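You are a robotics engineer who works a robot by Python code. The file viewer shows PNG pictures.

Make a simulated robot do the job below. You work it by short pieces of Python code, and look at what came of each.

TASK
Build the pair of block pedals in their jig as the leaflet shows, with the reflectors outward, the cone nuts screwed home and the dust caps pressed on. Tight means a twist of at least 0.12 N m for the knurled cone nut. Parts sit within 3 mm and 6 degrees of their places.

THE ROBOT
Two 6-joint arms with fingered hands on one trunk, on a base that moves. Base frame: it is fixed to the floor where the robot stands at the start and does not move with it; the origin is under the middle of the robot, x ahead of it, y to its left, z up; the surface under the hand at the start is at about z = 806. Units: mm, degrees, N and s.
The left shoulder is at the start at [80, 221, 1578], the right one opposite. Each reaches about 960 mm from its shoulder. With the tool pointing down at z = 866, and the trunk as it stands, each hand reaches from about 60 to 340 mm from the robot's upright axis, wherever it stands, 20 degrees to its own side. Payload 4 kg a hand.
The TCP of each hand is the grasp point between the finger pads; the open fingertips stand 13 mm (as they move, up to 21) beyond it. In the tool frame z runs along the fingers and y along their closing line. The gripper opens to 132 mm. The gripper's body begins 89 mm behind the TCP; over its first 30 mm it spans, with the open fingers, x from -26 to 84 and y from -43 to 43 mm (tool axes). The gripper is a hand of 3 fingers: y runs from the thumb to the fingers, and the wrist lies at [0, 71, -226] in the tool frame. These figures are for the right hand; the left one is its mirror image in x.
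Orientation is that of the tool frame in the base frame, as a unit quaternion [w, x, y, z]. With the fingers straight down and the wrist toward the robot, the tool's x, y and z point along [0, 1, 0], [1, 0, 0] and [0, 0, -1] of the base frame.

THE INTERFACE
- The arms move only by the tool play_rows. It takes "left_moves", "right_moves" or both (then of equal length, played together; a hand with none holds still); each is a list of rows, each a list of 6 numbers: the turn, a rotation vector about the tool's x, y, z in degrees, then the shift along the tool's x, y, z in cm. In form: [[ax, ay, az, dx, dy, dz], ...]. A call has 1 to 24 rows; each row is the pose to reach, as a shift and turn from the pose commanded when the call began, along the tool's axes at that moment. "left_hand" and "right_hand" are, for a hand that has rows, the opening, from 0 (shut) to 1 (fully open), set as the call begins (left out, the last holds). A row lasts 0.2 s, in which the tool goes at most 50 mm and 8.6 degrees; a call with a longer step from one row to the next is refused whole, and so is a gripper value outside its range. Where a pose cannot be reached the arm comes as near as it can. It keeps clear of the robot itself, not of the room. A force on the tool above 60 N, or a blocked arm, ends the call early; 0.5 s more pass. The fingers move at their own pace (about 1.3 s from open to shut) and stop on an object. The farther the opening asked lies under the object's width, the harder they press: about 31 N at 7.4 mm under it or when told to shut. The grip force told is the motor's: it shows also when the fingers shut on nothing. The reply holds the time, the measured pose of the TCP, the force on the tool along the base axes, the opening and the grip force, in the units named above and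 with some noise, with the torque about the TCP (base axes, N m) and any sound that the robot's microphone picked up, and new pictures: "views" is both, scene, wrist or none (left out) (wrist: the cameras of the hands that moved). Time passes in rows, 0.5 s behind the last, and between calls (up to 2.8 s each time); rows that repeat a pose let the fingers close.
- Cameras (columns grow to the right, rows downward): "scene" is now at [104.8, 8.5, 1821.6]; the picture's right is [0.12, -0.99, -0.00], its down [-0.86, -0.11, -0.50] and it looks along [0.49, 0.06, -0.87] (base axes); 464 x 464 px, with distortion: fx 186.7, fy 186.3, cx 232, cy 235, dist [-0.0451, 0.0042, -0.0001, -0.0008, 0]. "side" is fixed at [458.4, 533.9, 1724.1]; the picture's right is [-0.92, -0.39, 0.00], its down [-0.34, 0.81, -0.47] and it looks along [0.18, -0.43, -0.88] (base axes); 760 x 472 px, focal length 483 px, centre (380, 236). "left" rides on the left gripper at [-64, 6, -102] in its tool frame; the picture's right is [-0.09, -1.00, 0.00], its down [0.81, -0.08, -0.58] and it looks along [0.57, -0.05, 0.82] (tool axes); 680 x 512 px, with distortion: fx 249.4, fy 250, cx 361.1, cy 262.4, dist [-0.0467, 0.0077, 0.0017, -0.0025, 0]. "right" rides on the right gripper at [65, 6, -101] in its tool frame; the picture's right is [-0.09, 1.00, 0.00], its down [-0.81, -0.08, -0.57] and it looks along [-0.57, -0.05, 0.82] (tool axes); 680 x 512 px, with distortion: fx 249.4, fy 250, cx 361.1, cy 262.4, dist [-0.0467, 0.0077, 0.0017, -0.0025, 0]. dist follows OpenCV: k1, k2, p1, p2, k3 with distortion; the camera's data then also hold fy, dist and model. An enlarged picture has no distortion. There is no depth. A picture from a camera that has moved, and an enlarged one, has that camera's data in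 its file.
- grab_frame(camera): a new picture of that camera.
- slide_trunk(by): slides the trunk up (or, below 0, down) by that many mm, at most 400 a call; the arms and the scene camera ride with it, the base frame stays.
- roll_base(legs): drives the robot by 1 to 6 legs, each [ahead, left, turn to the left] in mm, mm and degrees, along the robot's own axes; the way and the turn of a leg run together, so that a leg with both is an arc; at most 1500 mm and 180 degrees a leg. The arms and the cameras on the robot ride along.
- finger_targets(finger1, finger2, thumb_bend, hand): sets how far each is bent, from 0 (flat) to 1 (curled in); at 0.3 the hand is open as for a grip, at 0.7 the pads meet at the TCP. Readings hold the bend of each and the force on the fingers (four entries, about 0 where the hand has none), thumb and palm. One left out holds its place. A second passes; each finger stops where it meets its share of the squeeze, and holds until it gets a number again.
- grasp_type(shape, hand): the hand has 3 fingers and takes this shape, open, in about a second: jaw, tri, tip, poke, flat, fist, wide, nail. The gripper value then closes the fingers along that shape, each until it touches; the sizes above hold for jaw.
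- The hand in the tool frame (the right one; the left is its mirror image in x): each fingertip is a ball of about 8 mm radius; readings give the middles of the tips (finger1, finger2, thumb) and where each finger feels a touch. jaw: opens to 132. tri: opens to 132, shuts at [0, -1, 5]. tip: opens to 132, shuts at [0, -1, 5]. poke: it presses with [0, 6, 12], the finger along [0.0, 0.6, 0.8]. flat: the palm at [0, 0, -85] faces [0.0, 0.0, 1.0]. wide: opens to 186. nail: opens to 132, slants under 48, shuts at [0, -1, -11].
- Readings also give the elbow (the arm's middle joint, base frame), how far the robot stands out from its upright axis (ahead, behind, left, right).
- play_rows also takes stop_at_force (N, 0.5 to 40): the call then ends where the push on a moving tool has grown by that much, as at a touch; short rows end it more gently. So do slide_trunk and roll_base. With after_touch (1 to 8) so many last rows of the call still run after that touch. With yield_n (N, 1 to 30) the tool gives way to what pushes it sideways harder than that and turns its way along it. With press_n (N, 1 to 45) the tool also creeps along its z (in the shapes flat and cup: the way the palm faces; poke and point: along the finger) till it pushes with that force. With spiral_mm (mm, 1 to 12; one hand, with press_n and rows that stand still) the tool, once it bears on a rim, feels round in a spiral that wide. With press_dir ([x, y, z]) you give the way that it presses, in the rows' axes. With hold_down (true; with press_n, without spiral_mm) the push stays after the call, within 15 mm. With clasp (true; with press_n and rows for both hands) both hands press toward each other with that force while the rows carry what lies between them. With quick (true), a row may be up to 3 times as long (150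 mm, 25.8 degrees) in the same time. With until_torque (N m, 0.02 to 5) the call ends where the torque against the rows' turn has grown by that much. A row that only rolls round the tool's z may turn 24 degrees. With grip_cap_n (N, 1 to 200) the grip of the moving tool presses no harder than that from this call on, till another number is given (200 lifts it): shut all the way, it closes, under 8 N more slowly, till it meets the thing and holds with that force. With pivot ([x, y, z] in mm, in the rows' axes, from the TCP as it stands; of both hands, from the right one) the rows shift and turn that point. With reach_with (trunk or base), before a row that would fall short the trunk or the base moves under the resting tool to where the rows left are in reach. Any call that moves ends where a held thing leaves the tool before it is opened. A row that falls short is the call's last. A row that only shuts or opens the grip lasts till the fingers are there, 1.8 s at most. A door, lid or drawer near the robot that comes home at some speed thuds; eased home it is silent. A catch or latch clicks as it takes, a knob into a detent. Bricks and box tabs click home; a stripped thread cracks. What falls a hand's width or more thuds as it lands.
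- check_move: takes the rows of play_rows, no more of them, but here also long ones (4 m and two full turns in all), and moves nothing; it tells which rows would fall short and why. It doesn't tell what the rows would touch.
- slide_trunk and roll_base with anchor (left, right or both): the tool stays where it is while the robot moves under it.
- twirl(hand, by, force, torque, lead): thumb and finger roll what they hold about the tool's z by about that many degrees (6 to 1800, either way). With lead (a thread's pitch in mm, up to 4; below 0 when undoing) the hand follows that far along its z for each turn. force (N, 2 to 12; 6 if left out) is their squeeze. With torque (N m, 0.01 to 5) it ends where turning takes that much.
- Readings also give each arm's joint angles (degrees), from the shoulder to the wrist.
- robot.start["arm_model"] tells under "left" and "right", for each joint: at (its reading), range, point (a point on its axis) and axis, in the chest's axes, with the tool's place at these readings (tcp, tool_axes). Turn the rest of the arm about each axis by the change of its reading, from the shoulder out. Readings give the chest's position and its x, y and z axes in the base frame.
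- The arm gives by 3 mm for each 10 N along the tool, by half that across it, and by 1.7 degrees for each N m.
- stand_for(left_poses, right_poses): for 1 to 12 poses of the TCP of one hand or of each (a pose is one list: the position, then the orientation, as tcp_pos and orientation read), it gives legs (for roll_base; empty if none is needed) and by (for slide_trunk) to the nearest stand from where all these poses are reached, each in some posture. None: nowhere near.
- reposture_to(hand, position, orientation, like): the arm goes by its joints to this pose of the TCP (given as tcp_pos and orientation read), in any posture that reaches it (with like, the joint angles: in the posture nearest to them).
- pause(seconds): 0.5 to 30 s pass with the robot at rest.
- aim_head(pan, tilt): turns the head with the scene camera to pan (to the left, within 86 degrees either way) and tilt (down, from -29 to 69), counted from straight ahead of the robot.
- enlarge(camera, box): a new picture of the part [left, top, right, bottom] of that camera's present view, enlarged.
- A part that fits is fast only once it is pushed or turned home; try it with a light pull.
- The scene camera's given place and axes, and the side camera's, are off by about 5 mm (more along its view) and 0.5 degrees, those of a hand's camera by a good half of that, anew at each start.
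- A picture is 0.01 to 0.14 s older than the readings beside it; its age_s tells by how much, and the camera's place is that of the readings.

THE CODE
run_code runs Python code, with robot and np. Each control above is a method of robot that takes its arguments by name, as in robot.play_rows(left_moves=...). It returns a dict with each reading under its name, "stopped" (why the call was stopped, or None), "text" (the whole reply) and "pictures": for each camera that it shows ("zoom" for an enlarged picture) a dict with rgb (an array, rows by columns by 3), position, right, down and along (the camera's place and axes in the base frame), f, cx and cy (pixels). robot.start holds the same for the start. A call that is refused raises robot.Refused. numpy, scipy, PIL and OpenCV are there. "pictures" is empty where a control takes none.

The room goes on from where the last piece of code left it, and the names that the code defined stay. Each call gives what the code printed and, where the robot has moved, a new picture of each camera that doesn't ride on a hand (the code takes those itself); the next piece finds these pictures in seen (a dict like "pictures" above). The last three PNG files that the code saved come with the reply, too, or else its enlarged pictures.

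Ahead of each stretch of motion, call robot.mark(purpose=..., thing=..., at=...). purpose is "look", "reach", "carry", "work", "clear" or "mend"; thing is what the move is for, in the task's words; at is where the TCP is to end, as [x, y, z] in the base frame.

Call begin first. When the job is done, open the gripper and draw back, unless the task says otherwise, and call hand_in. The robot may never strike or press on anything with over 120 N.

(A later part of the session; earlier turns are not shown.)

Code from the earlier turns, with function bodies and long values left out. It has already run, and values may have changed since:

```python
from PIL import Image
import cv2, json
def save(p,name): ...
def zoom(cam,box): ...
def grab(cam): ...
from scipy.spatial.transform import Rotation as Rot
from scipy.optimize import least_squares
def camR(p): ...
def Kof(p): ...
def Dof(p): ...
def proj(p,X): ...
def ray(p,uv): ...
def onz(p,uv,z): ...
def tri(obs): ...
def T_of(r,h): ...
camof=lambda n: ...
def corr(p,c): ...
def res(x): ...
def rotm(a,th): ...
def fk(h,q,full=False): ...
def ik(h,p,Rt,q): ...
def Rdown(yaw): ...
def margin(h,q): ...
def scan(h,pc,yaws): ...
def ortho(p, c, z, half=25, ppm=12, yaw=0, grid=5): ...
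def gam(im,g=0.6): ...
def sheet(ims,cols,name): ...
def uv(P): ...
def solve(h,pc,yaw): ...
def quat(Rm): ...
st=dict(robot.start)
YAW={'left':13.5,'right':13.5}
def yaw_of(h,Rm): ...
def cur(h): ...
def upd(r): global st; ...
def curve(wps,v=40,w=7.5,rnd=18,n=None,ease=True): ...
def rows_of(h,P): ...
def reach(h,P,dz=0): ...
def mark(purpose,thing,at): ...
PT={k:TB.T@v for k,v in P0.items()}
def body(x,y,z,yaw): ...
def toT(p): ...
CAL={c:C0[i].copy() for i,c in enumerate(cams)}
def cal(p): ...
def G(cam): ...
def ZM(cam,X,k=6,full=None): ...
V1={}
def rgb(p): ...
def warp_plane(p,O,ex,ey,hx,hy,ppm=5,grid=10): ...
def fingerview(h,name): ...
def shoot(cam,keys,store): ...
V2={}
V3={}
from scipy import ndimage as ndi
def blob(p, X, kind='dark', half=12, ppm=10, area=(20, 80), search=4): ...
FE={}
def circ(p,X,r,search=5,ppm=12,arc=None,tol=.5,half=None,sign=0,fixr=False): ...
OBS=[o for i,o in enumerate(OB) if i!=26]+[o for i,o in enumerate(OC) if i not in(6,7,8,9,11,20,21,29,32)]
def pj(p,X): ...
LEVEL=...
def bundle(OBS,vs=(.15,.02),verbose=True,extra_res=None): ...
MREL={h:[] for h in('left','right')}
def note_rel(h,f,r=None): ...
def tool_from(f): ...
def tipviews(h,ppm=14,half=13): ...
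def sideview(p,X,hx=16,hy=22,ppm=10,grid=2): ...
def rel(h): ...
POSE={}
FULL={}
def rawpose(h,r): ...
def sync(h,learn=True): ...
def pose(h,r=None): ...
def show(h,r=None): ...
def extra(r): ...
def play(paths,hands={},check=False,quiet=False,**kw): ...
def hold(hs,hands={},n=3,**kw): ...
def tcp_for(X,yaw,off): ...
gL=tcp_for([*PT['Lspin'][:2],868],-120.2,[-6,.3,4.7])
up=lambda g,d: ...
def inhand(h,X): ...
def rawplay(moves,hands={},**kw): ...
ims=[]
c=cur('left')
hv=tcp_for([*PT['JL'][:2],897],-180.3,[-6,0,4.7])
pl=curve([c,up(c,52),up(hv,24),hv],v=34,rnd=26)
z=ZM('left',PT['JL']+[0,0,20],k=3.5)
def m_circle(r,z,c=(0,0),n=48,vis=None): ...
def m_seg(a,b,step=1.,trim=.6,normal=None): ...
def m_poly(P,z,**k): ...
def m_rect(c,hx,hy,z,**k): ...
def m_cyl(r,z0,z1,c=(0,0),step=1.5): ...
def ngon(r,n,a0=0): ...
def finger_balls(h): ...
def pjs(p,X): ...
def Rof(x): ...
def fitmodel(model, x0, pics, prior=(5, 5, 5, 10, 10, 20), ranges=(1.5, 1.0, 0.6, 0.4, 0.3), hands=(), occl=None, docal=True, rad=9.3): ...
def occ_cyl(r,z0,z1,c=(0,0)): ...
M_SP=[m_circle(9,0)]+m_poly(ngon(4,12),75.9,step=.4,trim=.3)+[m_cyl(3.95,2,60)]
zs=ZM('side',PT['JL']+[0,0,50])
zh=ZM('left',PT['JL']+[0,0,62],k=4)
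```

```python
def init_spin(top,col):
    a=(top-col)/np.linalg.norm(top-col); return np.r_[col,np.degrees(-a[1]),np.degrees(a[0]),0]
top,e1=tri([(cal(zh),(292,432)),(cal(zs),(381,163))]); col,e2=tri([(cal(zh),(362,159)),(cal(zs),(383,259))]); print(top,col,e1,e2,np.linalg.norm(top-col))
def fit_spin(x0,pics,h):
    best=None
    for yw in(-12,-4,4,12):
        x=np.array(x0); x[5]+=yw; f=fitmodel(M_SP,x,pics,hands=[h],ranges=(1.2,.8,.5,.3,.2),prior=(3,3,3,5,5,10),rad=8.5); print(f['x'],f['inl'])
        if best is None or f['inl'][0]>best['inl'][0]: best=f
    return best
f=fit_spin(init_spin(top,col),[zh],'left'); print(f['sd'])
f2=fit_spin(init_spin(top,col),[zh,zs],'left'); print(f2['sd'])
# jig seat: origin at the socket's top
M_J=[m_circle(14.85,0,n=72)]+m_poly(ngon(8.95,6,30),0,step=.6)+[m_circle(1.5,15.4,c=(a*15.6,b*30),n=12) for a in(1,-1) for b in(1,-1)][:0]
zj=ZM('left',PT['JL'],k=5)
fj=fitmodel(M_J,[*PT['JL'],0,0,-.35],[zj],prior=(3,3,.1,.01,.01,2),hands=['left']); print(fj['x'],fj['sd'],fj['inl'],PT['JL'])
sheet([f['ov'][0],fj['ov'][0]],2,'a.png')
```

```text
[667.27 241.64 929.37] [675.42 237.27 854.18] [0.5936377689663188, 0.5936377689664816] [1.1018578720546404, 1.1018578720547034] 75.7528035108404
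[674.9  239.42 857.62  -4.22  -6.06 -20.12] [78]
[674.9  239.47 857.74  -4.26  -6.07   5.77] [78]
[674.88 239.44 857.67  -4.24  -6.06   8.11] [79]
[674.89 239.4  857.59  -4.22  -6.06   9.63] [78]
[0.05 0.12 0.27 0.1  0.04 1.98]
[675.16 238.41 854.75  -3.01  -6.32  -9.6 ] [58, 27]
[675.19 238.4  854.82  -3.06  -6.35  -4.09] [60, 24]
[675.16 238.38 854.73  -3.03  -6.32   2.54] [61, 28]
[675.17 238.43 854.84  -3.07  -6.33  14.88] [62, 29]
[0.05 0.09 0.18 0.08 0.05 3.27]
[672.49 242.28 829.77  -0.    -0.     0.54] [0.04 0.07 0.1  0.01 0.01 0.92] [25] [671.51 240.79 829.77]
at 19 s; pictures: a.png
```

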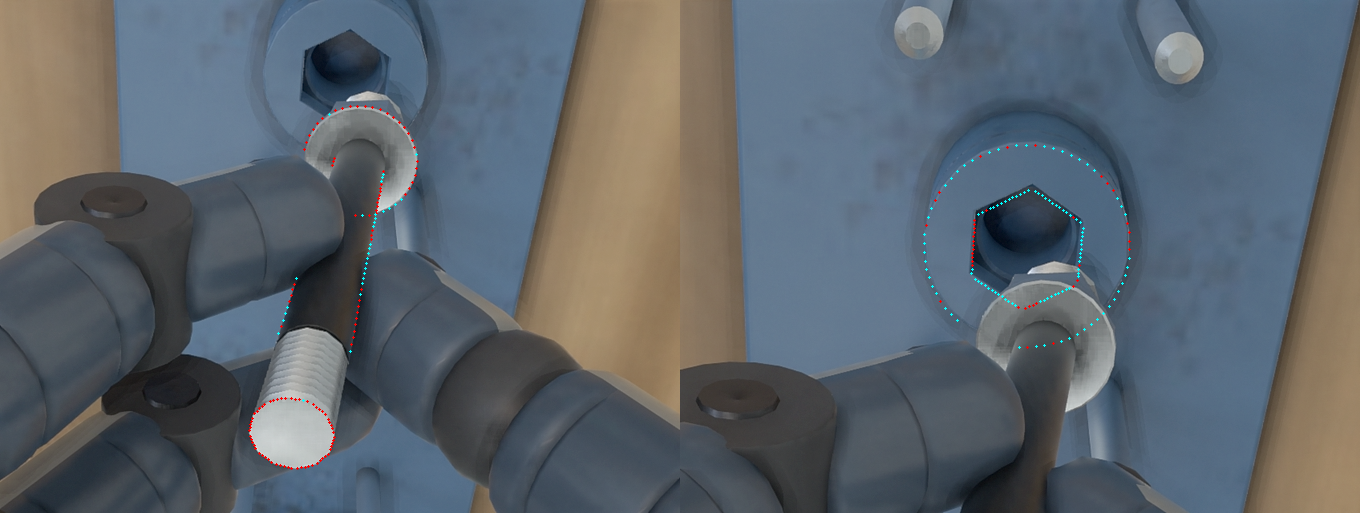

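```python
JY=-0.36
def jp(k,a,b,z): return PT[k]+Rof([0,0,0,0,0,JY])@np.array([a,b,z])
ims=[gam(ortho(cal(zj),[672.45,242.2],829.77,half=18,ppm=18,grid=2)),gam(ortho(cal(V1['side','JL']),PT['JL'],829.77,half=18,ppm=18,grid=2))]
sheet(ims,2,'a.png')
ims=[]
for nm,p,k in(('side',V1['side','JL'],'JL'),('side',V1['side','JR'],'JR'),('r3',V3['right','JR'],'JR'),('l5',zj,'JL')):
    for a in(1,-1):
        for b in(1,-1):
            X=jp(k,a*15.6,b*30,15.3)
            if nm=='l5' and b>0: X=X
            ims.append(gam(ortho(cal(p),X,X[2],half=6,ppm=13,grid=2),.8))
sheet(ims,8,'b.png')
```

```text
at 19 s; pictures: a.png, b.png
```

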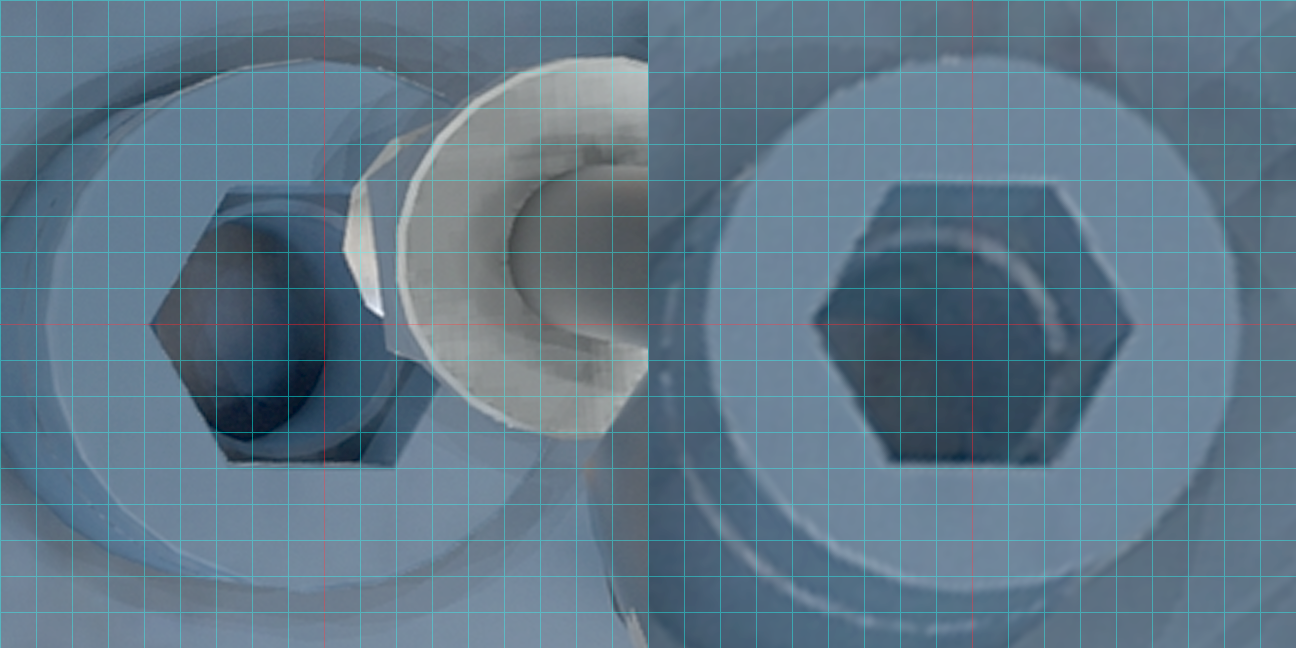

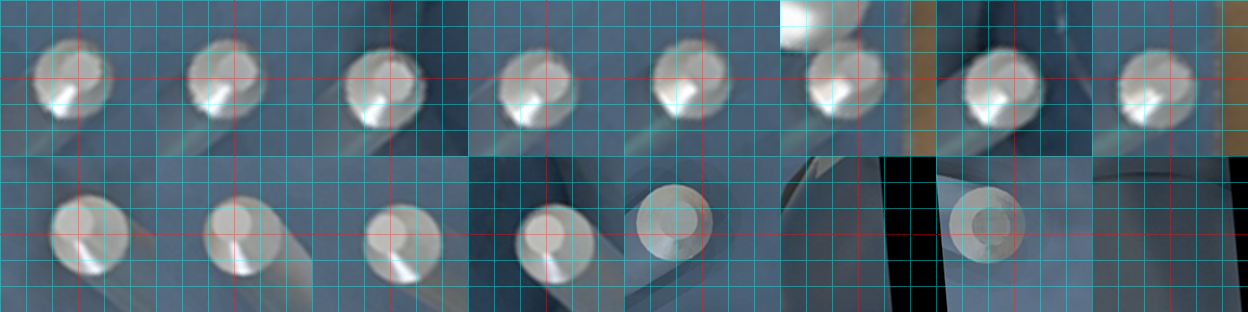

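```python
ims=[];NEW=[]
pinviews=[((1,'side'),V1['side','JL'],'JL'),((1,'side'),V1['side','JR'],'JR'),((3,'right'),V3['right','JR'],'JR'),((3,'right'),V3['right','JL'],'JL'),((2,'right'),V2['right','JR'],'JR'),((2,'right'),V2['right','JL'],'JL'),((3,'left'),V3['left','JL'],'JL'),((5,'left'),zj,'JL')]
for vw,p,k in pinviews:
    for a in(1,-1):
        for b in(1,-1):
            if vw==(5,'left') and b<0: continue
            X=jp(k,a*16,b*30,14.3); nm='%spin%d%d'%(k,a,b); PT.setdefault(nm,X)
            o=circ(p,X,2.97,search=3.5,ppm=16,sign=-1,tol=.35); o.update(k=nm,view=vw); ov=cv2.resize(o['ov'],(130,130),interpolation=cv2.INTER_AREA); cv2.putText(ov,'%d %.2f'%(len(NEW),o['r']),(2,12),0,.45,(255,255,0),1); NEW.append(o); ims.append(ov)
o=circ(zj,PT['JL']+[.9,2.1,0],14.85,search=1,arc=(-20,200)); o.update(k='JL',view=(5,'left')); print(o['X'],o['r']); NEW.append(o); ims.append(cv2.resize(o['ov'],(130,130),interpolation=cv2.INTER_AREA))
sheet(ims,10,'a.png')
```

```text
[672.45 242.85 829.77] 14.731431177697148
at 19 s; pictures: a.png
```

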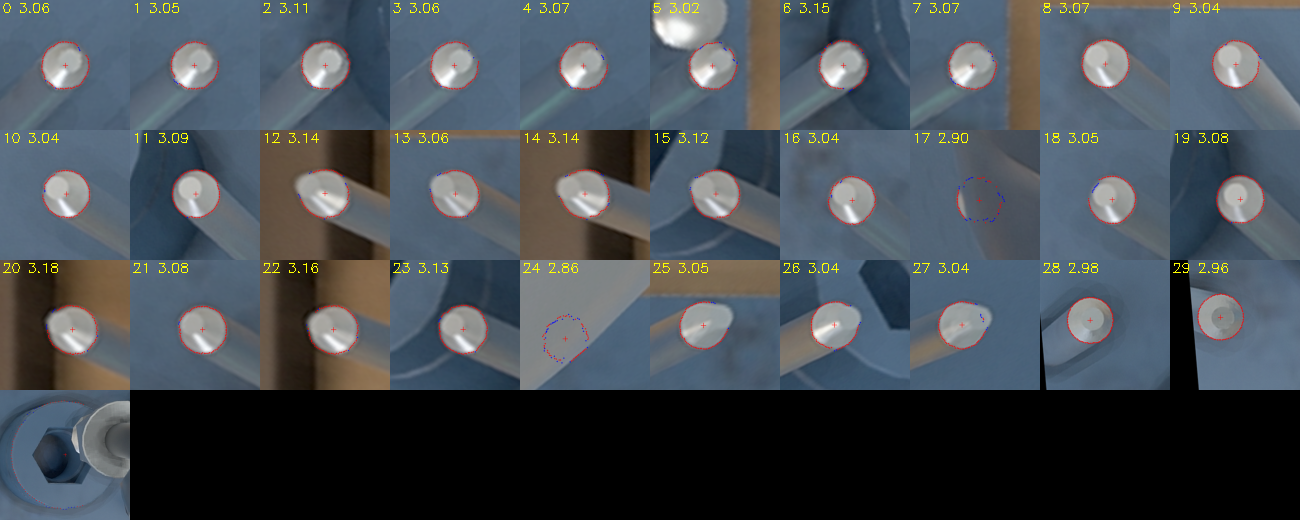

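```python
OBS+=[dict(o,s=1 if i not in(12,14,20,22,25,26,27,13,15) else 2) for i,o in enumerate(NEW) if i not in(17,24)]
pins=['%spin%d%d'%(k,a,b) for k in('JL','JR') for a in(1,-1) for b in(1,-1)]
LEVEL+=[(pins[0],q) for q in pins[1:]]
# more static points from the present left picture
f=FULL['left']
ims=[];NEW2=[]
for k in('Louter','Lslot1','Lslot2','LringA'):
    src,kind,ar,hf=FE[k]; p=ZM('left',PT[k],k=4); px,Y,ov=blob(p,PT[k],kind,half=hf,area=ar,search=5); ims.append(cv2.resize(ov,(130,130)))
    if px is not None: NEW2.append(dict(k=k,p=p,uv=px,view=(5,'left'))); print(k,Y-PT[k])
for k in pins[4:]:
    p=ZM('left',PT[k]); o=circ(p,PT[k],3,search=4,ppm=16,sign=-1,tol=.35); print(k,o['X']-PT[k]); ims.append(cv2.resize(o['ov'],(130,130)))
sheet(ims,8,'a.png')
anchor=lambda C,X:[(X['Louter'][2]-809.9)/.3]
D=bundle(OBS,vs=(.6,.01),extra_res=anchor)
for v in D: print(v,D[v])
```

```text
JRpin11 [0.83 3.5  0.  ]
JRpin1-1 [0.96 3.98 0.  ]
JRpin-11 [1.24 3.49 0.  ]
JRpin-1-1 [1.33 4.01 0.  ]
left [ 1.61 -1.17 -3.37 -0.06  0.27 -0.18] +- [0.42 0.54 0.62 0.05 0.06 0.06]
right [-0.69  4.93 -8.63 -0.12  0.35  0.15] +- [0.47 0.53 0.59 0.05 0.07 0.06]
side [ 0.78 -1.53 -2.32 -0.15  0.24 -0.1 ] +- [1.24 1.35 1.29 0.07 0.07 0.06]
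JL [671.99 240.68 829.36] [0.31 0.37 0.44]
JLpin-1-1 [655.81 210.79 843.49] [0.3  0.37 0.44]
JLpin-11 [656.19 270.74 843.51] [0.32 0.37 0.45]
JLpin1-1 [687.78 210.57 843.5 ] [0.31 0.37 0.44]
JLpin11 [688.11 270.57 843.5 ] [0.33 0.39 0.44]
JR [671.07 100.74 829.35] [0.3  0.35 0.44]
JRpin-1-1 [654.9   70.86 843.49] [0.31 0.35 0.44]
JRpin-11 [655.27 130.78 843.49] [0.3  0.35 0.44]
JRpin1-1 [686.85  70.64 843.48] [0.32 0.36 0.44]
JRpin11 [687.26 130.59 843.49] [0.3  0.36 0.44]
Lbar1 [730.98 465.07 869.52] [0.63 0.6  0.77]
Lbar2 [754.85 513.31 869.52] [0.72 0.71 0.77]
Lbarrel [685.51 439.5  857.39] [0.43 0.46 0.45]
Lblk1 [731.13 419.47 858.78] [0.64 0.52 0.81]
Linner [742.84 489.42 813.99] [0.49 0.51 0.42]
Lnut [640.72 528.88 820.47] [0.47 0.49 0.42]
Louter [651.06 367.18 809.82] [0.37 0.4  0.3 ]
LringA [582.4  400.82 810.68] [0.37 0.41 0.39]
LringB [781.77 409.87 810.7 ] [0.49 0.48 0.4 ]
Lslot1 [676.17 377.09 809.82] [0.39 0.41 0.32]
Lslot2 [625.9  357.23 809.81] [0.35 0.39 0.32]
Lspin [580.9  539.09 904.87] [0.47 0.49 0.49]
Rbarrel [658.47 -75.42 857.41] [0.38 0.38 0.44]
Rblk1 [ 708.71 -140.71  858.78] [0.55 0.6  0.81]
Rblk2 [ 761.75 -177.65  858.78] [0.74 0.71 0.82]
Rinner [734.36 -50.53 813.99] [0.43 0.41 0.44]
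Rnut [ 758.45 -134.61  820.47] [0.48 0.46 0.43]
Router [ 628.   -139.3   809.82] [0.41 0.42 0.32]
RringA [ 644.49 -204.9   810.68] [0.47 0.51 0.4 ]
RringB [ 697.9  -194.32  810.68] [0.49 0.51 0.41]
Rslot1 [ 614.49 -115.91  809.82] [0.39 0.4  0.33]
Rslot2 [ 641.51 -162.66  809.81] [0.43 0.45 0.33]
Rspin [577.42   4.41 904.85] [0.35 0.39 0.5 ]
cost 46.35721704040157 rms 0.6091866751947878 [(np.int64(65), 'Lbar1', (1, 'side'), [0.5, 3.7]), (np.int64(66), 'Lbar2', (1, 'side'), [1.2, 3.1]), (np.int64(71), 'Rblk2', (1, 'side'), [1.7, 2.7]), (np.int64(45), 'Rbarrel', (1, 'side'), [0.7, 2.7]), (np.int64(25), 'LringA', (2, 'left'), [-1.4, 1.2]), (np.int64(44), 'Lbarrel', (1, 'side'), [-0.3, -1.7])]
view dev [1.26 1.18 0.39 0.   0.   0.  ]
(0, 'left') [ 0.08 -0.93  0.38 -0.    0.   -0.  ]
(0, 'right') [ 0.25 -0.25 -0.17  0.    0.   -0.  ]
(1, 'left') [ 1.26  0.26 -0.39  0.   -0.   -0.  ]
(2, 'left') [ 0.21 -0.38 -0.01 -0.   -0.    0.  ]
(2, 'right') [-0.23  0.91 -0.08  0.   -0.   -0.  ]
(3, 'left') [-0.52 -0.19 -0.1   0.    0.    0.  ]
(3, 'right') [-0.03  0.11  0.1  -0.    0.    0.  ]
(4, 'left') [-0.03  0.07 -0.01  0.    0.   -0.  ]
(4, 'right') [-0.07 -0.23  0.01 -0.    0.   -0.  ]
(5, 'left') [-0.39  1.18  0.04  0.    0.   -0.  ]
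at 19 s; pictures: a.png
```

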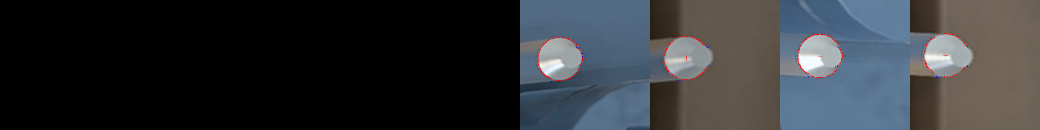

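```python
DL={'left':np.zeros(3),'right':np.zeros(3)}
def cal(p):
    q=corr(p,CAL[p['cam']])
    if 'dl' in p: q['position']=q['position']+p['dl']
    return q
def G(cam):
    p=toT(grab(cam)); p['cam']=cam
    if cam in DL: p['dl']=DL[cam]
    return p
def ZM(cam,X,k=6,full=None):
    f=full or FULL.get(cam) or G(cam); c=proj(cal(f),X)[0]; H,W=f['rgb'].shape[:2]; w,h=W/k,H/k
    x=float(np.clip(c[0]-w/2,0,W-w)); y=float(np.clip(c[1]-h/2,0,H-h))
    p=toT(zoom(cam,[x,y,x+w,y+h])); p['cam']=cam
    if cam in DL: p['dl']=DL[cam]
    return p
def sync(h,learn=True):
    DL[h]=np.zeros(3); f=G(h); FULL[h]=f; p,Rm=rawpose(h,st)
    if learn and len(MREL[h])<60: MREL[h].append((Rm.T@(f['position']-p),camR(f)@Rm))
    pc,Rc=tool_from(f); DL[h]+=(p-pc)*.5; POSE[h]=(pc+DL[h],Rc); YAW[h]=yaw_of(h,Rc)
def visible(h,X,rad=11):
    f=cal(FULL[h]); d=X-f['position']; L=np.linalg.norm(d); d=d/L
    if d@f['along']<.45 or -d[2]<.5: return False
    c=proj(f,X)[0]
    if not(15<c[0]<665 and 15<c[1]<440): return False
    B=finger_balls(h); t=np.minimum((B-f['position'])@d,L); return (np.linalg.norm(f['position']+t[:,None]*d-B,axis=1)>rad).all()
def register(h,keys=None,name=None,prior=.6,more=[]):
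    got=list(more);ims=[]
    for k in keys or pins:
        if not visible(h,PT[k]): continue
        p=ZM(h,PT[k]); o=circ(p,PT[k],3.02,search=3.5,ppm=16,sign=-1,tol=.35); ov=o['ov']; good=((ov==(255,0,0)).all(2).sum())/max(1,((ov==(255,0,0)).all(2).sum()+(ov==(0,0,255)).all(2).sum()))
        ov=cv2.resize(ov,(110,110)); cv2.putText(ov,'%.2f %.2f'%(o['r'],good),(2,12),0,.45,(255,255,0),1); ims.append(ov)
        if good>.72 and 2.9<o['r']<3.2: got.append((k,p,o['uv']))
    def res(d):
        out=[]
        for k,p,uv_ in got:
            q=cal(p); q['position']=q['position']+d; out+=list((pj(q,PT[k])-uv_)*np.linalg.norm(PT[k]-q['position'])/q['f']/.1)
        return np.r_[out,d/prior]
    s=least_squares(res,np.zeros(3),loss='cauchy',f_scale=2); s=least_squares(res,least_squares(res,np.zeros(3),loss='soft_l1').x,loss='cauchy',f_scale=2)
    DL[h]+=s.x; POSE[h]=(POSE[h][0]+s.x,POSE[h][1]); print('register',h,len(got),'pts shift',s.x,'res',np.abs(s.fun[:-3]).max(initial=0).round(1),'tool',POSE[h][0])
    if name and ims: sheet(ims,8,name)
    return got
sync('left',False); sync('right',False)
g=register('left',name='b.png')
OBS+=[dict(k=k,p=p,uv=u_,view=(5,'left')) for k,p,u_ in g if k[:2]=='JR']
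zh=ZM('left',PT['JL']+[0,0,62],k=4); zc=ZM('left',[675,238,855]); zt=ZM('left',[667,243,931])
M_SP=[m_circle(9,0)]+m_poly(ngon(4,12),75.6,step=.4,trim=.3)
f=fitmodel(M_SP,[674.6,238,857,-4.2,-6.1,0],[zc,zt],hands=['left'],ranges=(1.5,1,.6,.4,.2),rad=8.5); print(f['x'],f['sd'],f['inl'])
x=f['x']; Rm=Rof([0,0,0,x[3],x[4],0])
ims=[gam(warp_plane(cal(zc),x[:3]+Rm@[0,0,z],-Rm[:,1],-Rm[:,0],13,13,ppm=20,grid=2),.8) for z in(-9,-19)]+[gam(warp_plane(cal(zt),x[:3]+Rm@[0,0,75.6],-Rm[:,1],-Rm[:,0],5.2,5.2,ppm=50,grid=2),1.2)]
sheet(ims,3,'a.png')
```

```text
register left 6 pts shift [-0.5  -0.36  1.13] res 1.3 tool [670.82 233.97 901.1 ]
[674.48 237.14 857.54  -4.91  -5.96   5.79] [0.06 0.22 0.58 0.15 0.05 2.4 ] [76, 48]
at 19 s; pictures: b.png, a.png
```

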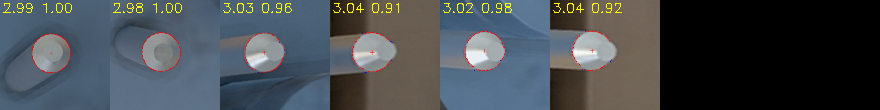

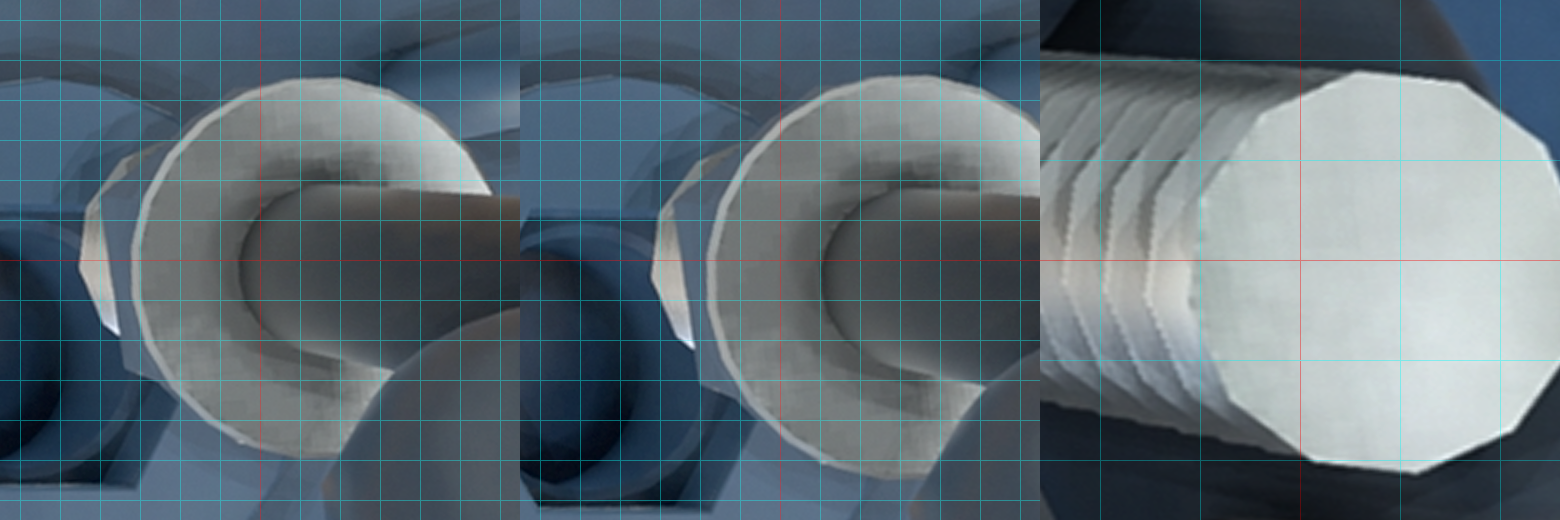

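```python
def meas_spin(h,colg,topg,hexg,name='a.png'):
    zc=ZM(h,colg); zt=ZM(h,topg,k=4.5)
    o=circ(zt,np.array(topg,float),3.93,search=5,sign=0,tol=.5); cp=cal(zt)['position']; top=cp+(o['X']-cp)*3.93/o['r']
    o2=circ(zc,np.array(colg,float),9,search=5); col=o2['X']; top=o['X']
    best=None
    for yw in(-10,0,10):
        x=init_spin(top,col); x[5]=hexg+yw
        f=fitmodel(M_SP,x,[zc,zt],hands=[h],ranges=(1,.6,.4,.2,.12,.1),rad=8.5,prior=(3,3,3,5,5,15))
        if best is None or f['inl'][1]>best['inl'][1]: best=f
    x=best['x']; Rm=Rof([0,0,0,x[3],x[4],0])
    im=warp_plane(cal(zt),x[:3]+Rm@[0,0,75.6],-Rm[:,1],-Rm[:,0],6,6,ppm=40,grid=0); g=ndi.gaussian_filter(im[...,1].astype(float),1.5); th=np.radians(np.arange(0,360,1.)); rr=np.arange(3.5,4.4,.01)
    v=np.abs(np.gradient(ndi.map_coordinates(g,[239.5-40*rr[None]*np.cos(th)[:,None],239.5-40*rr[None]*np.sin(th)[:,None]],order=1),axis=1)); r_=rr[v.argmax(1)]; w=np.clip(v.max(1)/np.median(v.max(1)),0,1)**2
    A=np.c_[np.ones(360),np.cos(th),np.sin(th),np.cos(2*th),np.sin(2*th),np.cos(12*th),np.sin(12*th)]
    for _ in range(5): c=np.linalg.lstsq(A*w[:,None],r_*w,rcond=None)[0]; w=w*(np.abs(A@c-r_)<.15)
    y12=np.degrees(np.arctan2(c[6],c[5]))/12; x[5]=hexg+(y12-hexg+15)%30-15
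    print('spindle',x,best['sd'],best['inl'],'amp %.3f'%np.hypot(c[5],c[6]))
    sheet(best['ov']+[gam(warp_plane(cal(zc),x[:3]+Rm@[0,0,-9],-Rm[:,1],-Rm[:,0],14,14,ppm=18,grid=2),.8)],3,name); return x
xs=meas_spin('left',[674.4,237.4,858],[666.4,241.5,933],-21)
def carry_rows(h,x_now,targets):
    # rows that take a held part from pose x_now through the given part poses
    p0,R0=POSE[h]; Rp=Rof(x_now); out=[]
    for x in targets:
        dR=Rof(x)@Rp.T; p=np.array(x[:3])+dR@(p0-x_now[:3])
        out.append(np.r_[Rot.from_matrix(R0.T@dR@R0).as_rotvec(degrees=True),R0.T@(p-p0)/10])
    return out
def lerp(a,b,n,hold=0):
    t=np.arange(1,n+1)/n; t=.5*t+.5*(3*t*t-2*t**3); return [np.array(a)+(np.array(b)-a)*k for k in t]+[np.array(b,float)]*hold
tg=np.r_[PT['JL']+[0,0,23],0,0,JY]
rows=carry_rows('left',xs,lerp(xs,tg,5)); print(np.array(rows)); print(robot.check_move(left_moves=[list(map(float,r)) for r in rows])['text'])
```

```text
spindle [674.39 237.83 859.31  -4.14  -6.11 -21.3 ] [0.05 0.1  0.25 0.09 0.04 1.77] [65, 96] amp 0.054
[[ -1.14  -0.31  -3.16  -0.    -0.07   0.1 ]
 [ -2.76  -0.86  -7.83  -0.01  -0.17   0.26]
 [ -4.46  -1.59 -13.02  -0.03  -0.28   0.44]
 [ -5.9   -2.36 -17.72  -0.05  -0.38   0.6 ]
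 [ -6.82  -2.93 -20.91  -0.06  -0.45   0.72]]
every row is in reach
left fingertips at the last pose, as now bent (base frame): [[703.0, 82.0, 892.0], [713.0, 59.0, 892.0], [719.0, 72.0, 891.0]]
at 19 s; pictures: scene, side
```

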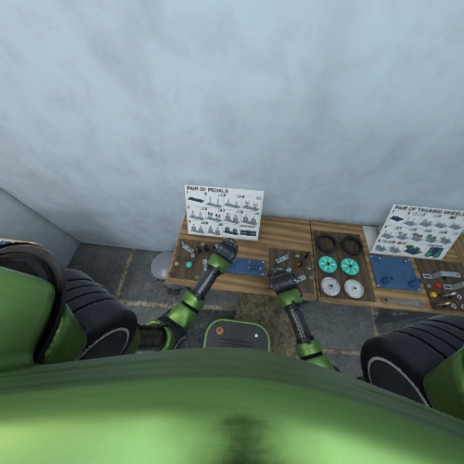

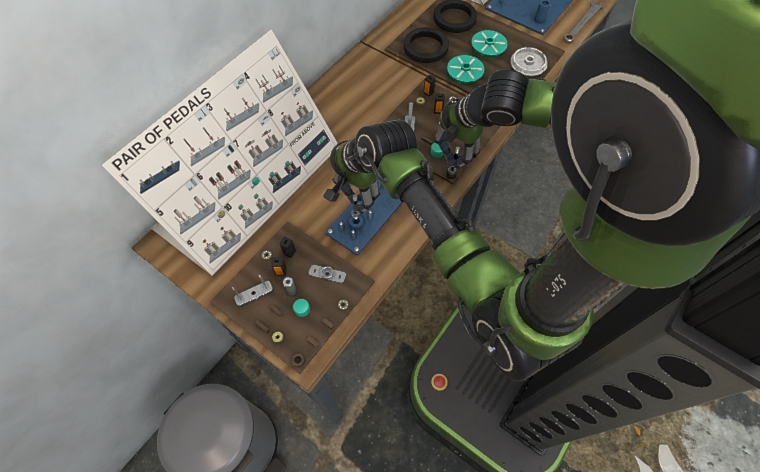

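```python
tg=np.r_[PT['JL']+[0,0,23],0,0,JY]; tg2=tg-[0,0,6,0,0,0]
mark('carry','left spindle',PT['JL']+[0,-6,45])
r=rawplay({'left':carry_rows('left',xs,lerp(xs,tg,5)+lerp(tg,tg2,2))})
register('left',name='b.png')
xs=meas_spin('left',tg2[:3],tg2[:3]+[0,0,75.6],0); print(xs-tg2)
```

```text
left [675.69 235.1  888.39] yaw -159.77 tilt [-7.02  2.  ] F [-0.4  0.2  0.4] T [ 0.01  0.02 -0.01] gap 0.1 grip 13.8 ff [10.5, 0.0, 0.0, 0.0, 12.6, 0.0] 
   tips [[-12.3, 7.0, 6.0], [13.0, 0.3, 1.1], [-0.2, -7.7, 3.9]] q [-26.0, 1.0, 90.0, -28.0, -70.0, -130.0] chest z 1528.6 stopped: None
  >> left_touch: [[-8.3, 2.5, 4.4], -, [-1.3, -3.3, 4.3]]
  >> right_touch: [[9.8, 1.8, 5.8], -, [1.4, -3.0, 2.8]]
register left 4 pts shift [-1.08 -1.3  -0.13] res 0.7 tool [674.61 233.8  888.26]
spindle [670.69 241.29 845.9    1.67   1.5   -0.81] [0.04 0.08 0.24 0.09 0.04 1.8 ] [80, 93] amp 0.055
[-1.29  0.61 -0.46  1.67  1.5  -0.45]
at 21 s; pictures: scene, side, b.png
```

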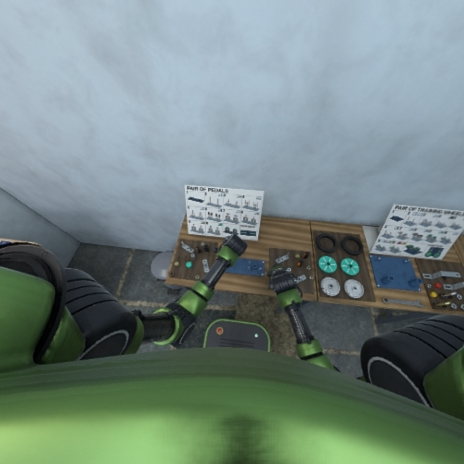

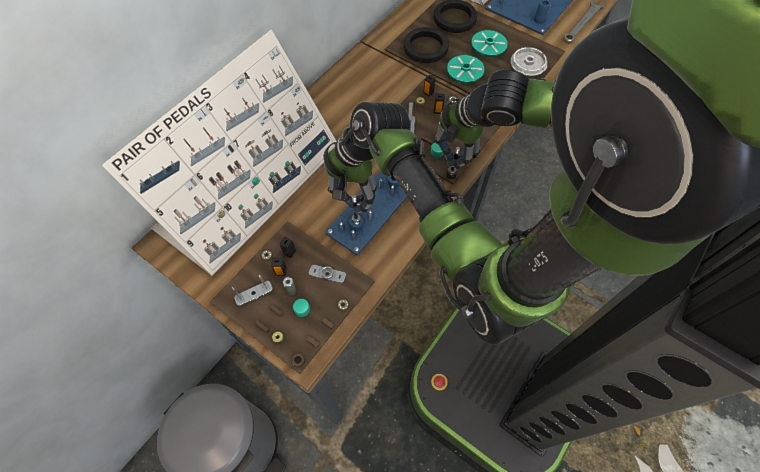

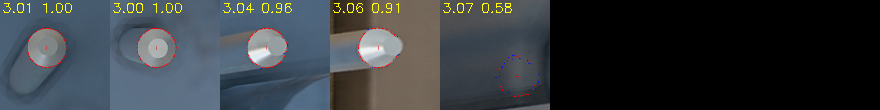

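```python
t1=np.r_[PT['JL']+[0,0,15.5],0.3,0.3,JY]; t2=np.r_[PT['JL']+[0,0,0.5],0.3,0.3,JY]
mark('carry','left spindle',PT['JL']+[0,-6,45])
r=rawplay({'left':carry_rows('left',xs,lerp(xs,t1,2,hold=1)+[t1+(t2-t1)*k/8 for k in range(1,9)])},stop_at_force=4)
register('left')
c=PT['JL']+[0,0,POSE['left'][0][2]-888.26+16.5]
xs=meas_spin('left',c,c+[0,0,75.6],0); print(xs[:3]-PT['JL'])
save(ZM('side',PT['JL']+[0,0,20]),'b.png')
```

```text
left [676.09 235.49 877.42] yaw -159.29 tilt [-5.86  0.51] F [-0.2 -0.5  2.9] T [0.01 0.01 0.02] gap 0.1 grip 14.1 ff [11.8, 0.1, 0.1, 0.0, 13.7, 0.0] 
   tips [[-12.3, 7.0, 6.0], [11.2, -0.1, 2.6], [-0.2, -7.7, 3.9]] q [-25.0, 0.0, 88.0, -28.0, -67.0, -128.0] chest z 1528.6 stopped: stopped in row 11 (left hand): the force on the tool changed by as much as was asked; the commanded pose now lies on the row's line, as far along as the tool got
  >> left_touch: [[-8.4, 3.3, 5.2], -, [-1.2, -3.2, 3.8]]
  >> right_touch: [[9.9, 2.6, 5.4], -, [2.4, -3.0, 3.1]]
  >> stopped in row 11 (left hand): the force on the tool changed by as much as was asked; the commanded pose now lies on the row's line, as far along as the tool got
register left 4 pts shift [-0.58 -0.83 -0.77] res 3.0 tool [675.51 234.66 876.65]
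spindle [671.83 241.   834.44   0.19   1.57  -0.49] [0.04 0.08 0.23 0.09 0.04 1.77] [85, 96] amp 0.055
[-0.16  0.32  5.08]
at 23 s; pictures: scene, side, b.png
```

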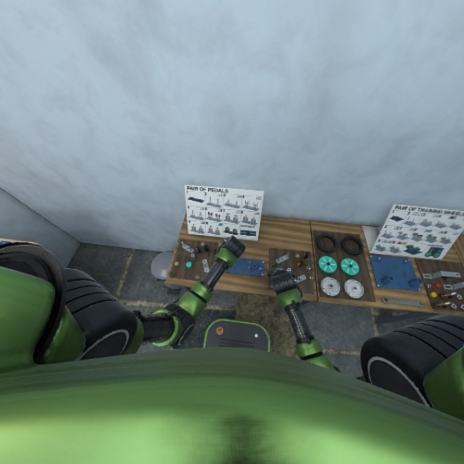

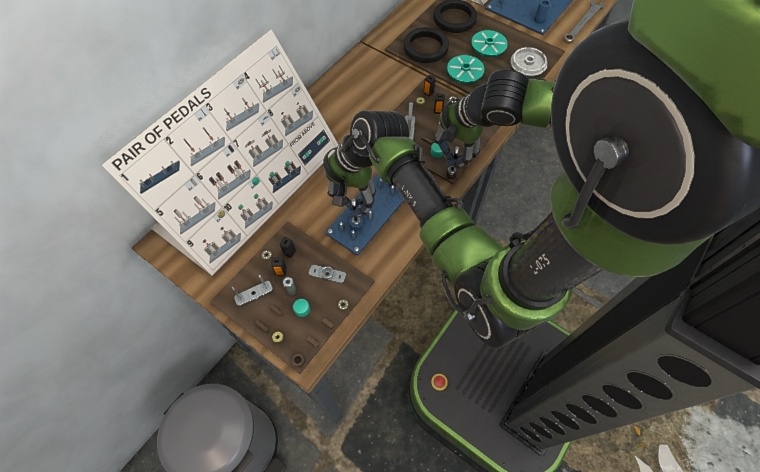

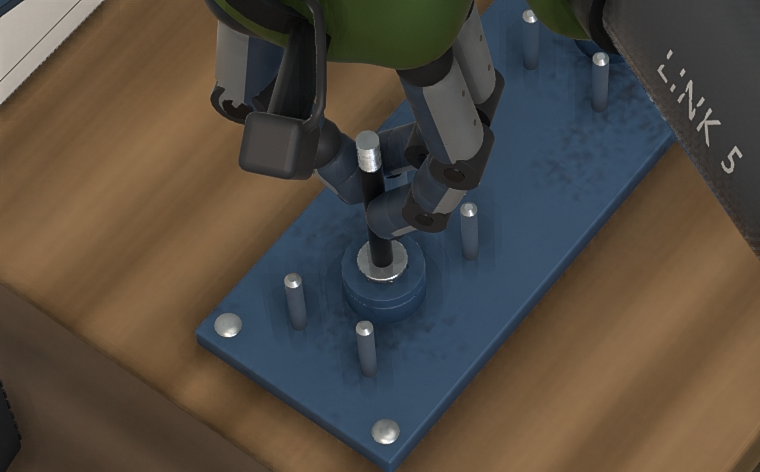

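```python
mark('clear','left spindle',cur('left'))
r=upd(robot.grasp_type(shape='nail',hand='left')); extra(r); sync('left'); show('left'); register('left')
xs=meas_spin('left',PT['JL']+[0,0,5],PT['JL']+[0,0,80.6],0,name='b.png'); print(xs[:3]-PT['JL'])
sync('right'); show('right')
xr=meas_spin('right',PT['Rspin']-[0,0,75.6],PT['Rspin']+[-3,0,0],20)
Image.open('a.png').save('c.png')
```

```text
>> right_touch: [[9.6, 3.6, 5.0], -, [1.4, -3.3, 3.7]]
left [675.66 235.63 876.98] yaw -159.29 tilt [-5.84  0.5 ] F [-0.1 -0.3 -0.1] T [-0.03  0.01  0.02] gap 131.7 grip 0.1 ff [0.0, 0.0, 0.0, 0.1, 0.1, 0.1] 
   tips [[-12.5, 67.9, 8.3], [12.6, 70.4, 6.9], [0.3, -70.3, 6.1]] q [-25.0, 0.0, 88.0, -28.0, -67.0, -128.0] chest z 1528.6 stopped: None
register left 8 pts shift [-0.56 -0.84 -0.8 ] res 2.0 tool [675.1  234.8  876.18]
spindle [671.75 240.8  834.33   0.8    1.83  -0.01] [0.04 0.08 0.23 0.09 0.04 1.77] [66, 98] amp 0.053
[-0.24  0.12  4.97]
right [577.61  10.28 872.22] yaw 179.80 tilt [-0.06  0.14] F [-0.8 -0.3  0.3] T [ 0.01  0.02 -0.01] gap 0.0 grip 13.8 ff [11.3, 0.1, 0.0, 0.0, 13.2, 0.1] 
   tips [[12.2, 7.1, 4.8], [-12.3, -0.6, 2.7], [0.0, -7.9, 2.7]] q [-20.0, -22.0, 107.0, -17.0, -48.0, -153.0] chest z 1528.6 stopped: None
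spindle [577.58   3.18 830.8    0.54  -0.85  19.29] [0.05 0.09 0.26 0.09 0.04 1.78] [72, 100] amp 0.054
at 24 s; pictures: scene, side
```

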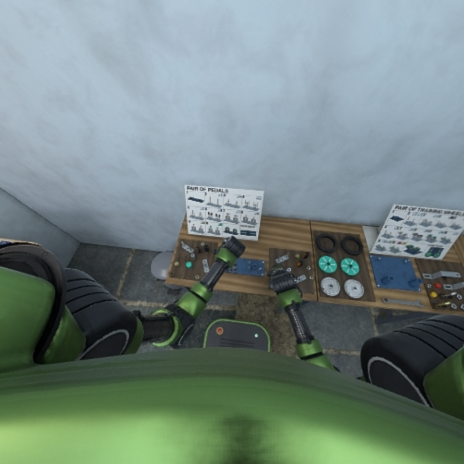

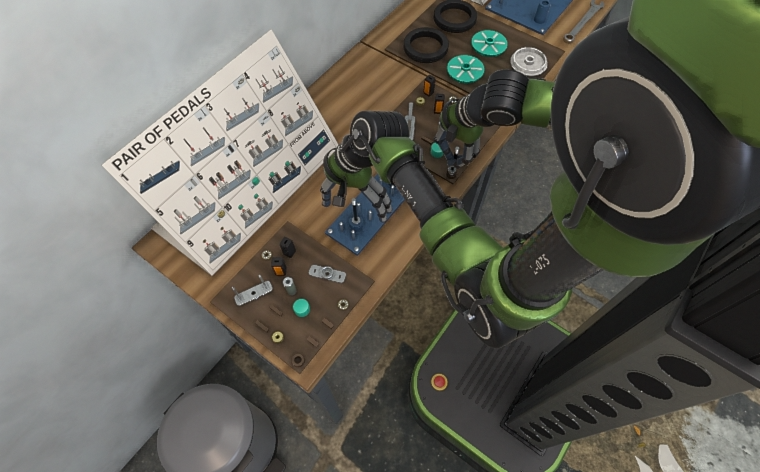

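```python
def tiltR(t): return Rot.from_rotvec([t[1],-t[0],0],degrees=True).as_matrix()   # tool z leans to (t0,t1) in u,v
TILT={}
def rows_of(h,P):
    p0,R0=pose(h); out=[]; t0=np.degrees(R0[:2,2]); t1=np.array(TILT.get(h,(0,0)),float); n=len(P)
    for i,x in enumerate(P):
        k=min(1,(i+1)/max(1,min(n,max(3,n*.8)))); 
        if h in TILT: k=np.clip(((i+1)/n-.3)/.6,0,1)
        Rt=tiltR(t0+(t1-t0)*k)@Rdown(x[3])
        rv=Rot.from_matrix(R0.T@Rt).as_rotvec(degrees=True)
        out.append([float(a) for a in np.r_[rv,R0.T@(x[:3]-p0)/10]])
    return out
print(np.degrees((tiltR((-5.9,.5))@Rdown(159))[:2,2]))
c=cur('left'); hvL=np.r_[PT['LringA'][:2],842,-90]
pl=curve([c,c+[-16,42,6,0],up(hvL,20),hvL],v=30,w=7,rnd=30)
c=cur('right'); hv=np.r_[PT['JR'][:2]+[2.4,5.9],901,160]
pr=curve([c,up(c,50),up(hv,20),hv],v=30,rnd=24,n=len(pl))
print(len(pl),reach('left',pl),'|',reach('right',pr))
TILT={'right':(-5,-.5)}
mark('carry','right spindle',up(hv,-25))
r=play({'left':pl,'right':pr},hands={'left':30/132}); TILT={}
register('right',name='b.png')
z=ZM('right',PT['JR']+[0,0,62],k=4); save(z,'a.png')
save(ZM('left',PT['LringA'],k=2.5),'c.png')
```

```text
[-5.89  0.5 ]
14 46/5 44/5 49/5 48/4 45/4 42/4 39/4 36/4 33/4 30/4 27/4 25/4 24/4 26/4 | 18/5 17/5 17/5 20/5 24/5 28/5 31/5 35/5 38/5 41/5 44/5 45/4 46/4 46/4
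left [582.97 400.8  842.33] yaw -90.18 tilt [ 0.11 -0.32] F [0.7 0.4 0.5] T [0.01 0.02 0.02] gap 29.7 grip 0.0 ff [0.0, 0.0, 0.1, 0.1, 0.0, 0.1] 
   tips [[-12.6, 23.3, -11.6], [12.7, 23.0, -10.9], [0.1, -23.5, -12.0]] q [-8.0, -12.0, 94.0, -39.0, -89.0, -78.0] chest z 1529.3 stopped: None
   miss [ 0.57 -0.02  0.33 -0.18]
right [673.36 106.35 902.74] yaw 160.05 tilt [-4.69 -0.63] F [-0.2 -0.1  0.4] T [0.06 0.02 0.  ] gap 0.0 grip 14.0 ff [11.1, 0.0, 0.0, 0.0, 13.4, 0.0] 
   tips [[12.2, 7.1, 4.8], [-12.3, -0.6, 2.7], [0.0, -7.9, 2.7]] q [-31.0, 2.0, 91.0, -30.0, -72.0, -126.0] chest z 1529.3 stopped: None
   miss [-0.11 -0.28  1.74  0.05]
  >> right_touch: [[9.6, 3.6, 5.3], -, [2.2, -3.5, 3.1]]
register right 4 pts shift [-0.43  0.14 -0.27] res 0.9 tool [672.93 106.49 902.47]
at 28 s; pictures: scene, side, b.png, a.png, c.png
```

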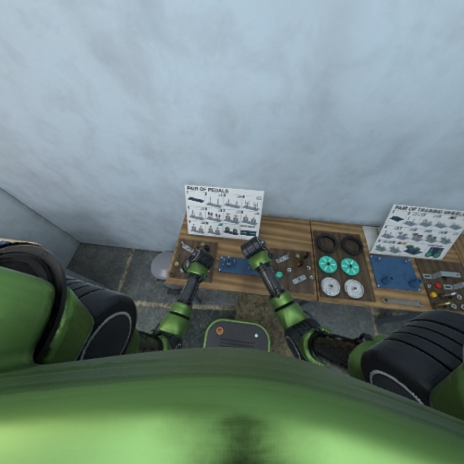

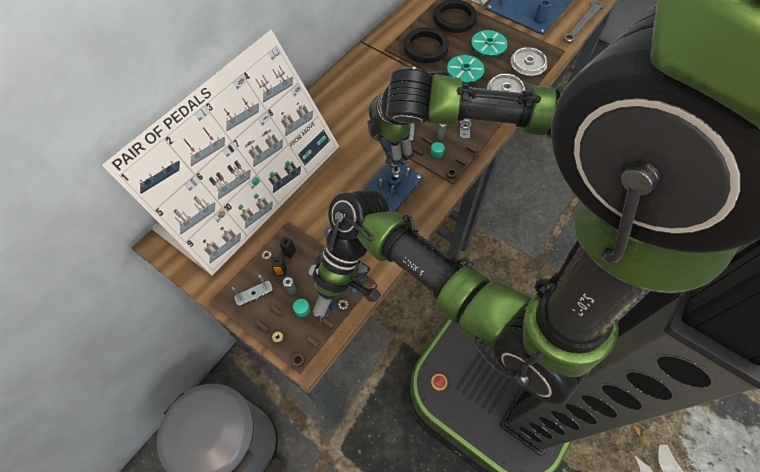

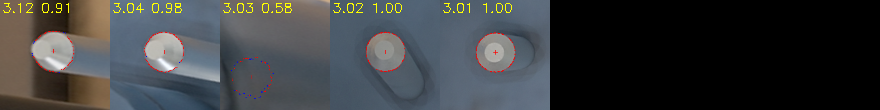

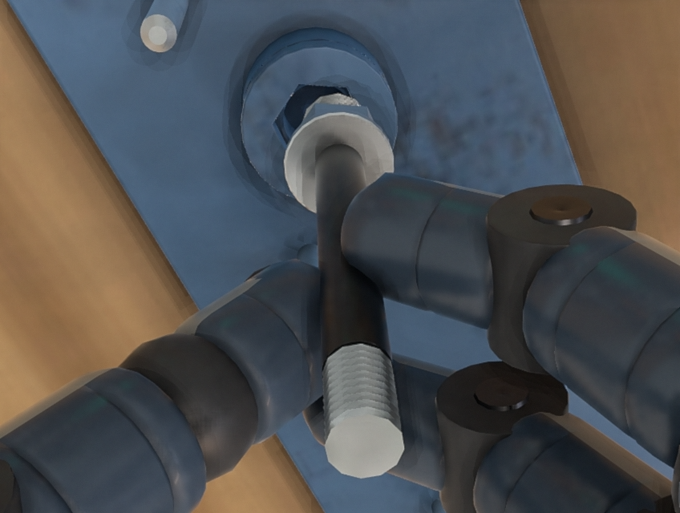

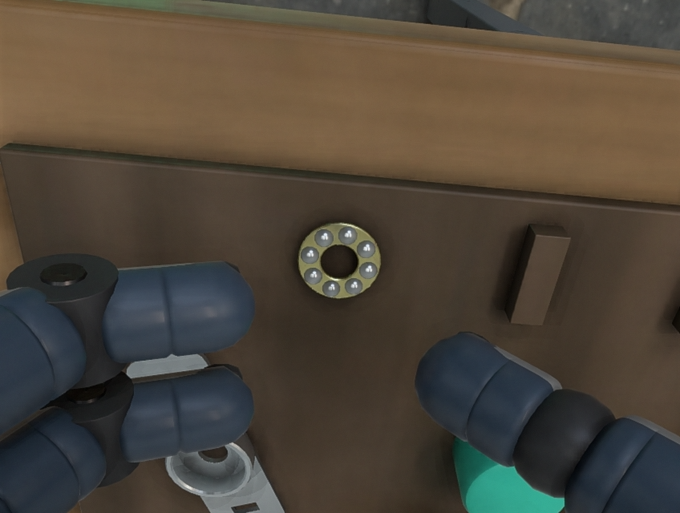

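```python
colg=onz(cal(z),(339,165),859.5); topg=onz(cal(z),(364,443),935); print(colg,topg)
xr=meas_spin('right',colg,topg,0,name='c.png'); print(xr[:3]-PT['JR'])
tg=np.r_[PT['JR']+[0,0,23],xr[3]*.2,xr[4]*.2,JY]; tg2=tg-[0,0,6,0,0,0]
if np.abs(xr[3:5]).max()<6 and np.abs(xr[:2]-PT['JR'][:2]).max()<5:
    mark('carry','right spindle',PT['JR']+[2,6,47])
    r=rawplay({'right':carry_rows('right',xr,lerp(xr,tg,3)+lerp(tg,tg2,2))})
    register('right')
    xr=meas_spin('right',tg2[:3],tg2[:3]+[0,0,75.6],0); print(xr[:3]-PT['JR'],xr[3:])
```

```text
[668.18  99.15 859.5 ] [671.49 101.34 935.  ]
spindle [668.16  98.89 861.18  -1.32   2.37  -0.22] [0.04 0.08 0.28 0.1  0.04 1.88] [82, 96] amp 0.054
[-2.91 -1.85 31.83]
right [674.66 107.06 885.98] yaw 160.12 tilt [-3.18  0.45] F [ 0.1 -0.5 -0.2] T [ 0.   -0.02  0.  ] gap 0.0 grip 14.0 ff [11.0, 0.0, 0.0, 0.1, 13.2, 0.1] 
   tips [[12.2, 7.1, 4.8], [-12.3, -0.6, 2.7], [0.0, -7.9, 2.7]] q [-31.0, 1.0, 89.0, -30.0, -68.0, -124.0] chest z 1529.3 stopped: None
  >> right_touch: [[9.4, 3.5, 5.1], -, [2.0, -2.8, 4.1]]
register right 4 pts shift [0.44 0.49 0.92] res 0.4 tool [675.1  107.55 886.9 ]
spindle [671.43 100.68 845.3   -0.3    0.84   0.12] [0.06 0.09 0.28 0.1  0.04 1.89] [82, 98] amp 0.055
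[ 0.35 -0.06 15.95] [-0.3   0.84  0.12]
at 30 s; pictures: scene, side
```

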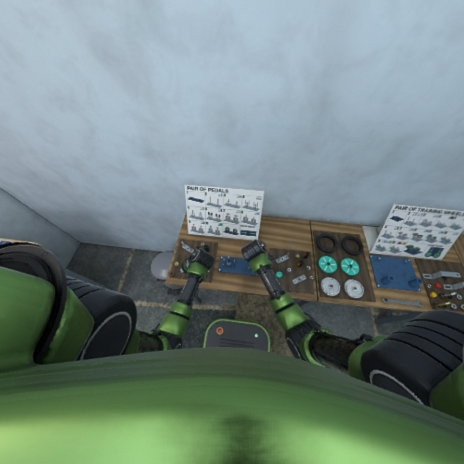

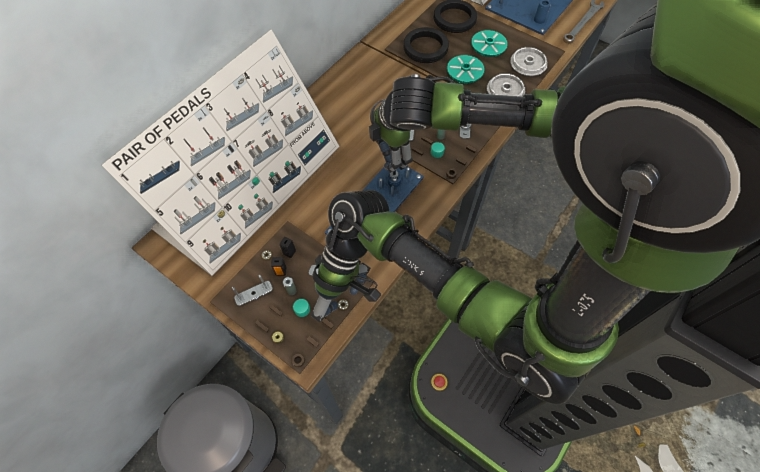

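```python
t1=np.r_[PT['JR']+[0,0,14],0,0.2,JY]; t2=np.r_[PT['JR']+[0,0,0.5],0,0.2,JY]; z0=POSE['right'][0][2]
mark('carry','right spindle',PT['JR']+[2,6,47])
r=rawplay({'right':carry_rows('right',xr,[t1]+[t1+(t2-t1)*k/7 for k in range(1,8)])},stop_at_force=4)
register('right')
c=PT['JR']+[0,0,POSE['right'][0][2]-z0+16]
xr=meas_spin('right',c,c+[0,0,75.6],0); print(xr[:3]-PT['JR'],xr[3:])
sheet([rgb(ZM('side',PT['JR']+[0,0,20]))],1,'b.png')
```

```text
right [673.97 107.26 876.24] yaw 159.61 tilt [-2.65  0.58] F [ 1.5 -0.1  0.6] T [-0.02 -0.    0.04] gap 0.0 grip 13.8 ff [12.0, 0.0, 0.0, 0.1, 14.1, 0.0] 
   tips [[12.2, 7.1, 4.8], [-12.3, -0.6, 2.7], [0.0, -7.9, 2.7]] q [-31.0, 1.0, 87.0, -31.0, -66.0, -122.0] chest z 1529.2 stopped: stopped in row 8 (right hand): the force on the tool changed by as much as was asked; the commanded pose now lies on the row's line, as far along as the tool got
  >> right_touch: [[8.6, 2.9, 4.3], -, [2.0, -3.0, 2.7]]
  >> stopped in row 8 (right hand): the force on the tool changed by as much as was asked; the commanded pose now lies on the row's line, as far along as the tool got
register right 4 pts shift [ 0.36  0.64 -0.15] res 0.4 tool [674.33 107.9  876.08]
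spindle [671.07 100.69 834.84  -0.79   0.24  -0.19] [0.05 0.09 0.27 0.1  0.04 1.89] [71, 100] amp 0.056
[-0.   -0.05  5.49] [-0.79  0.24 -0.19]
at 32 s; pictures: scene, side, b.png
```

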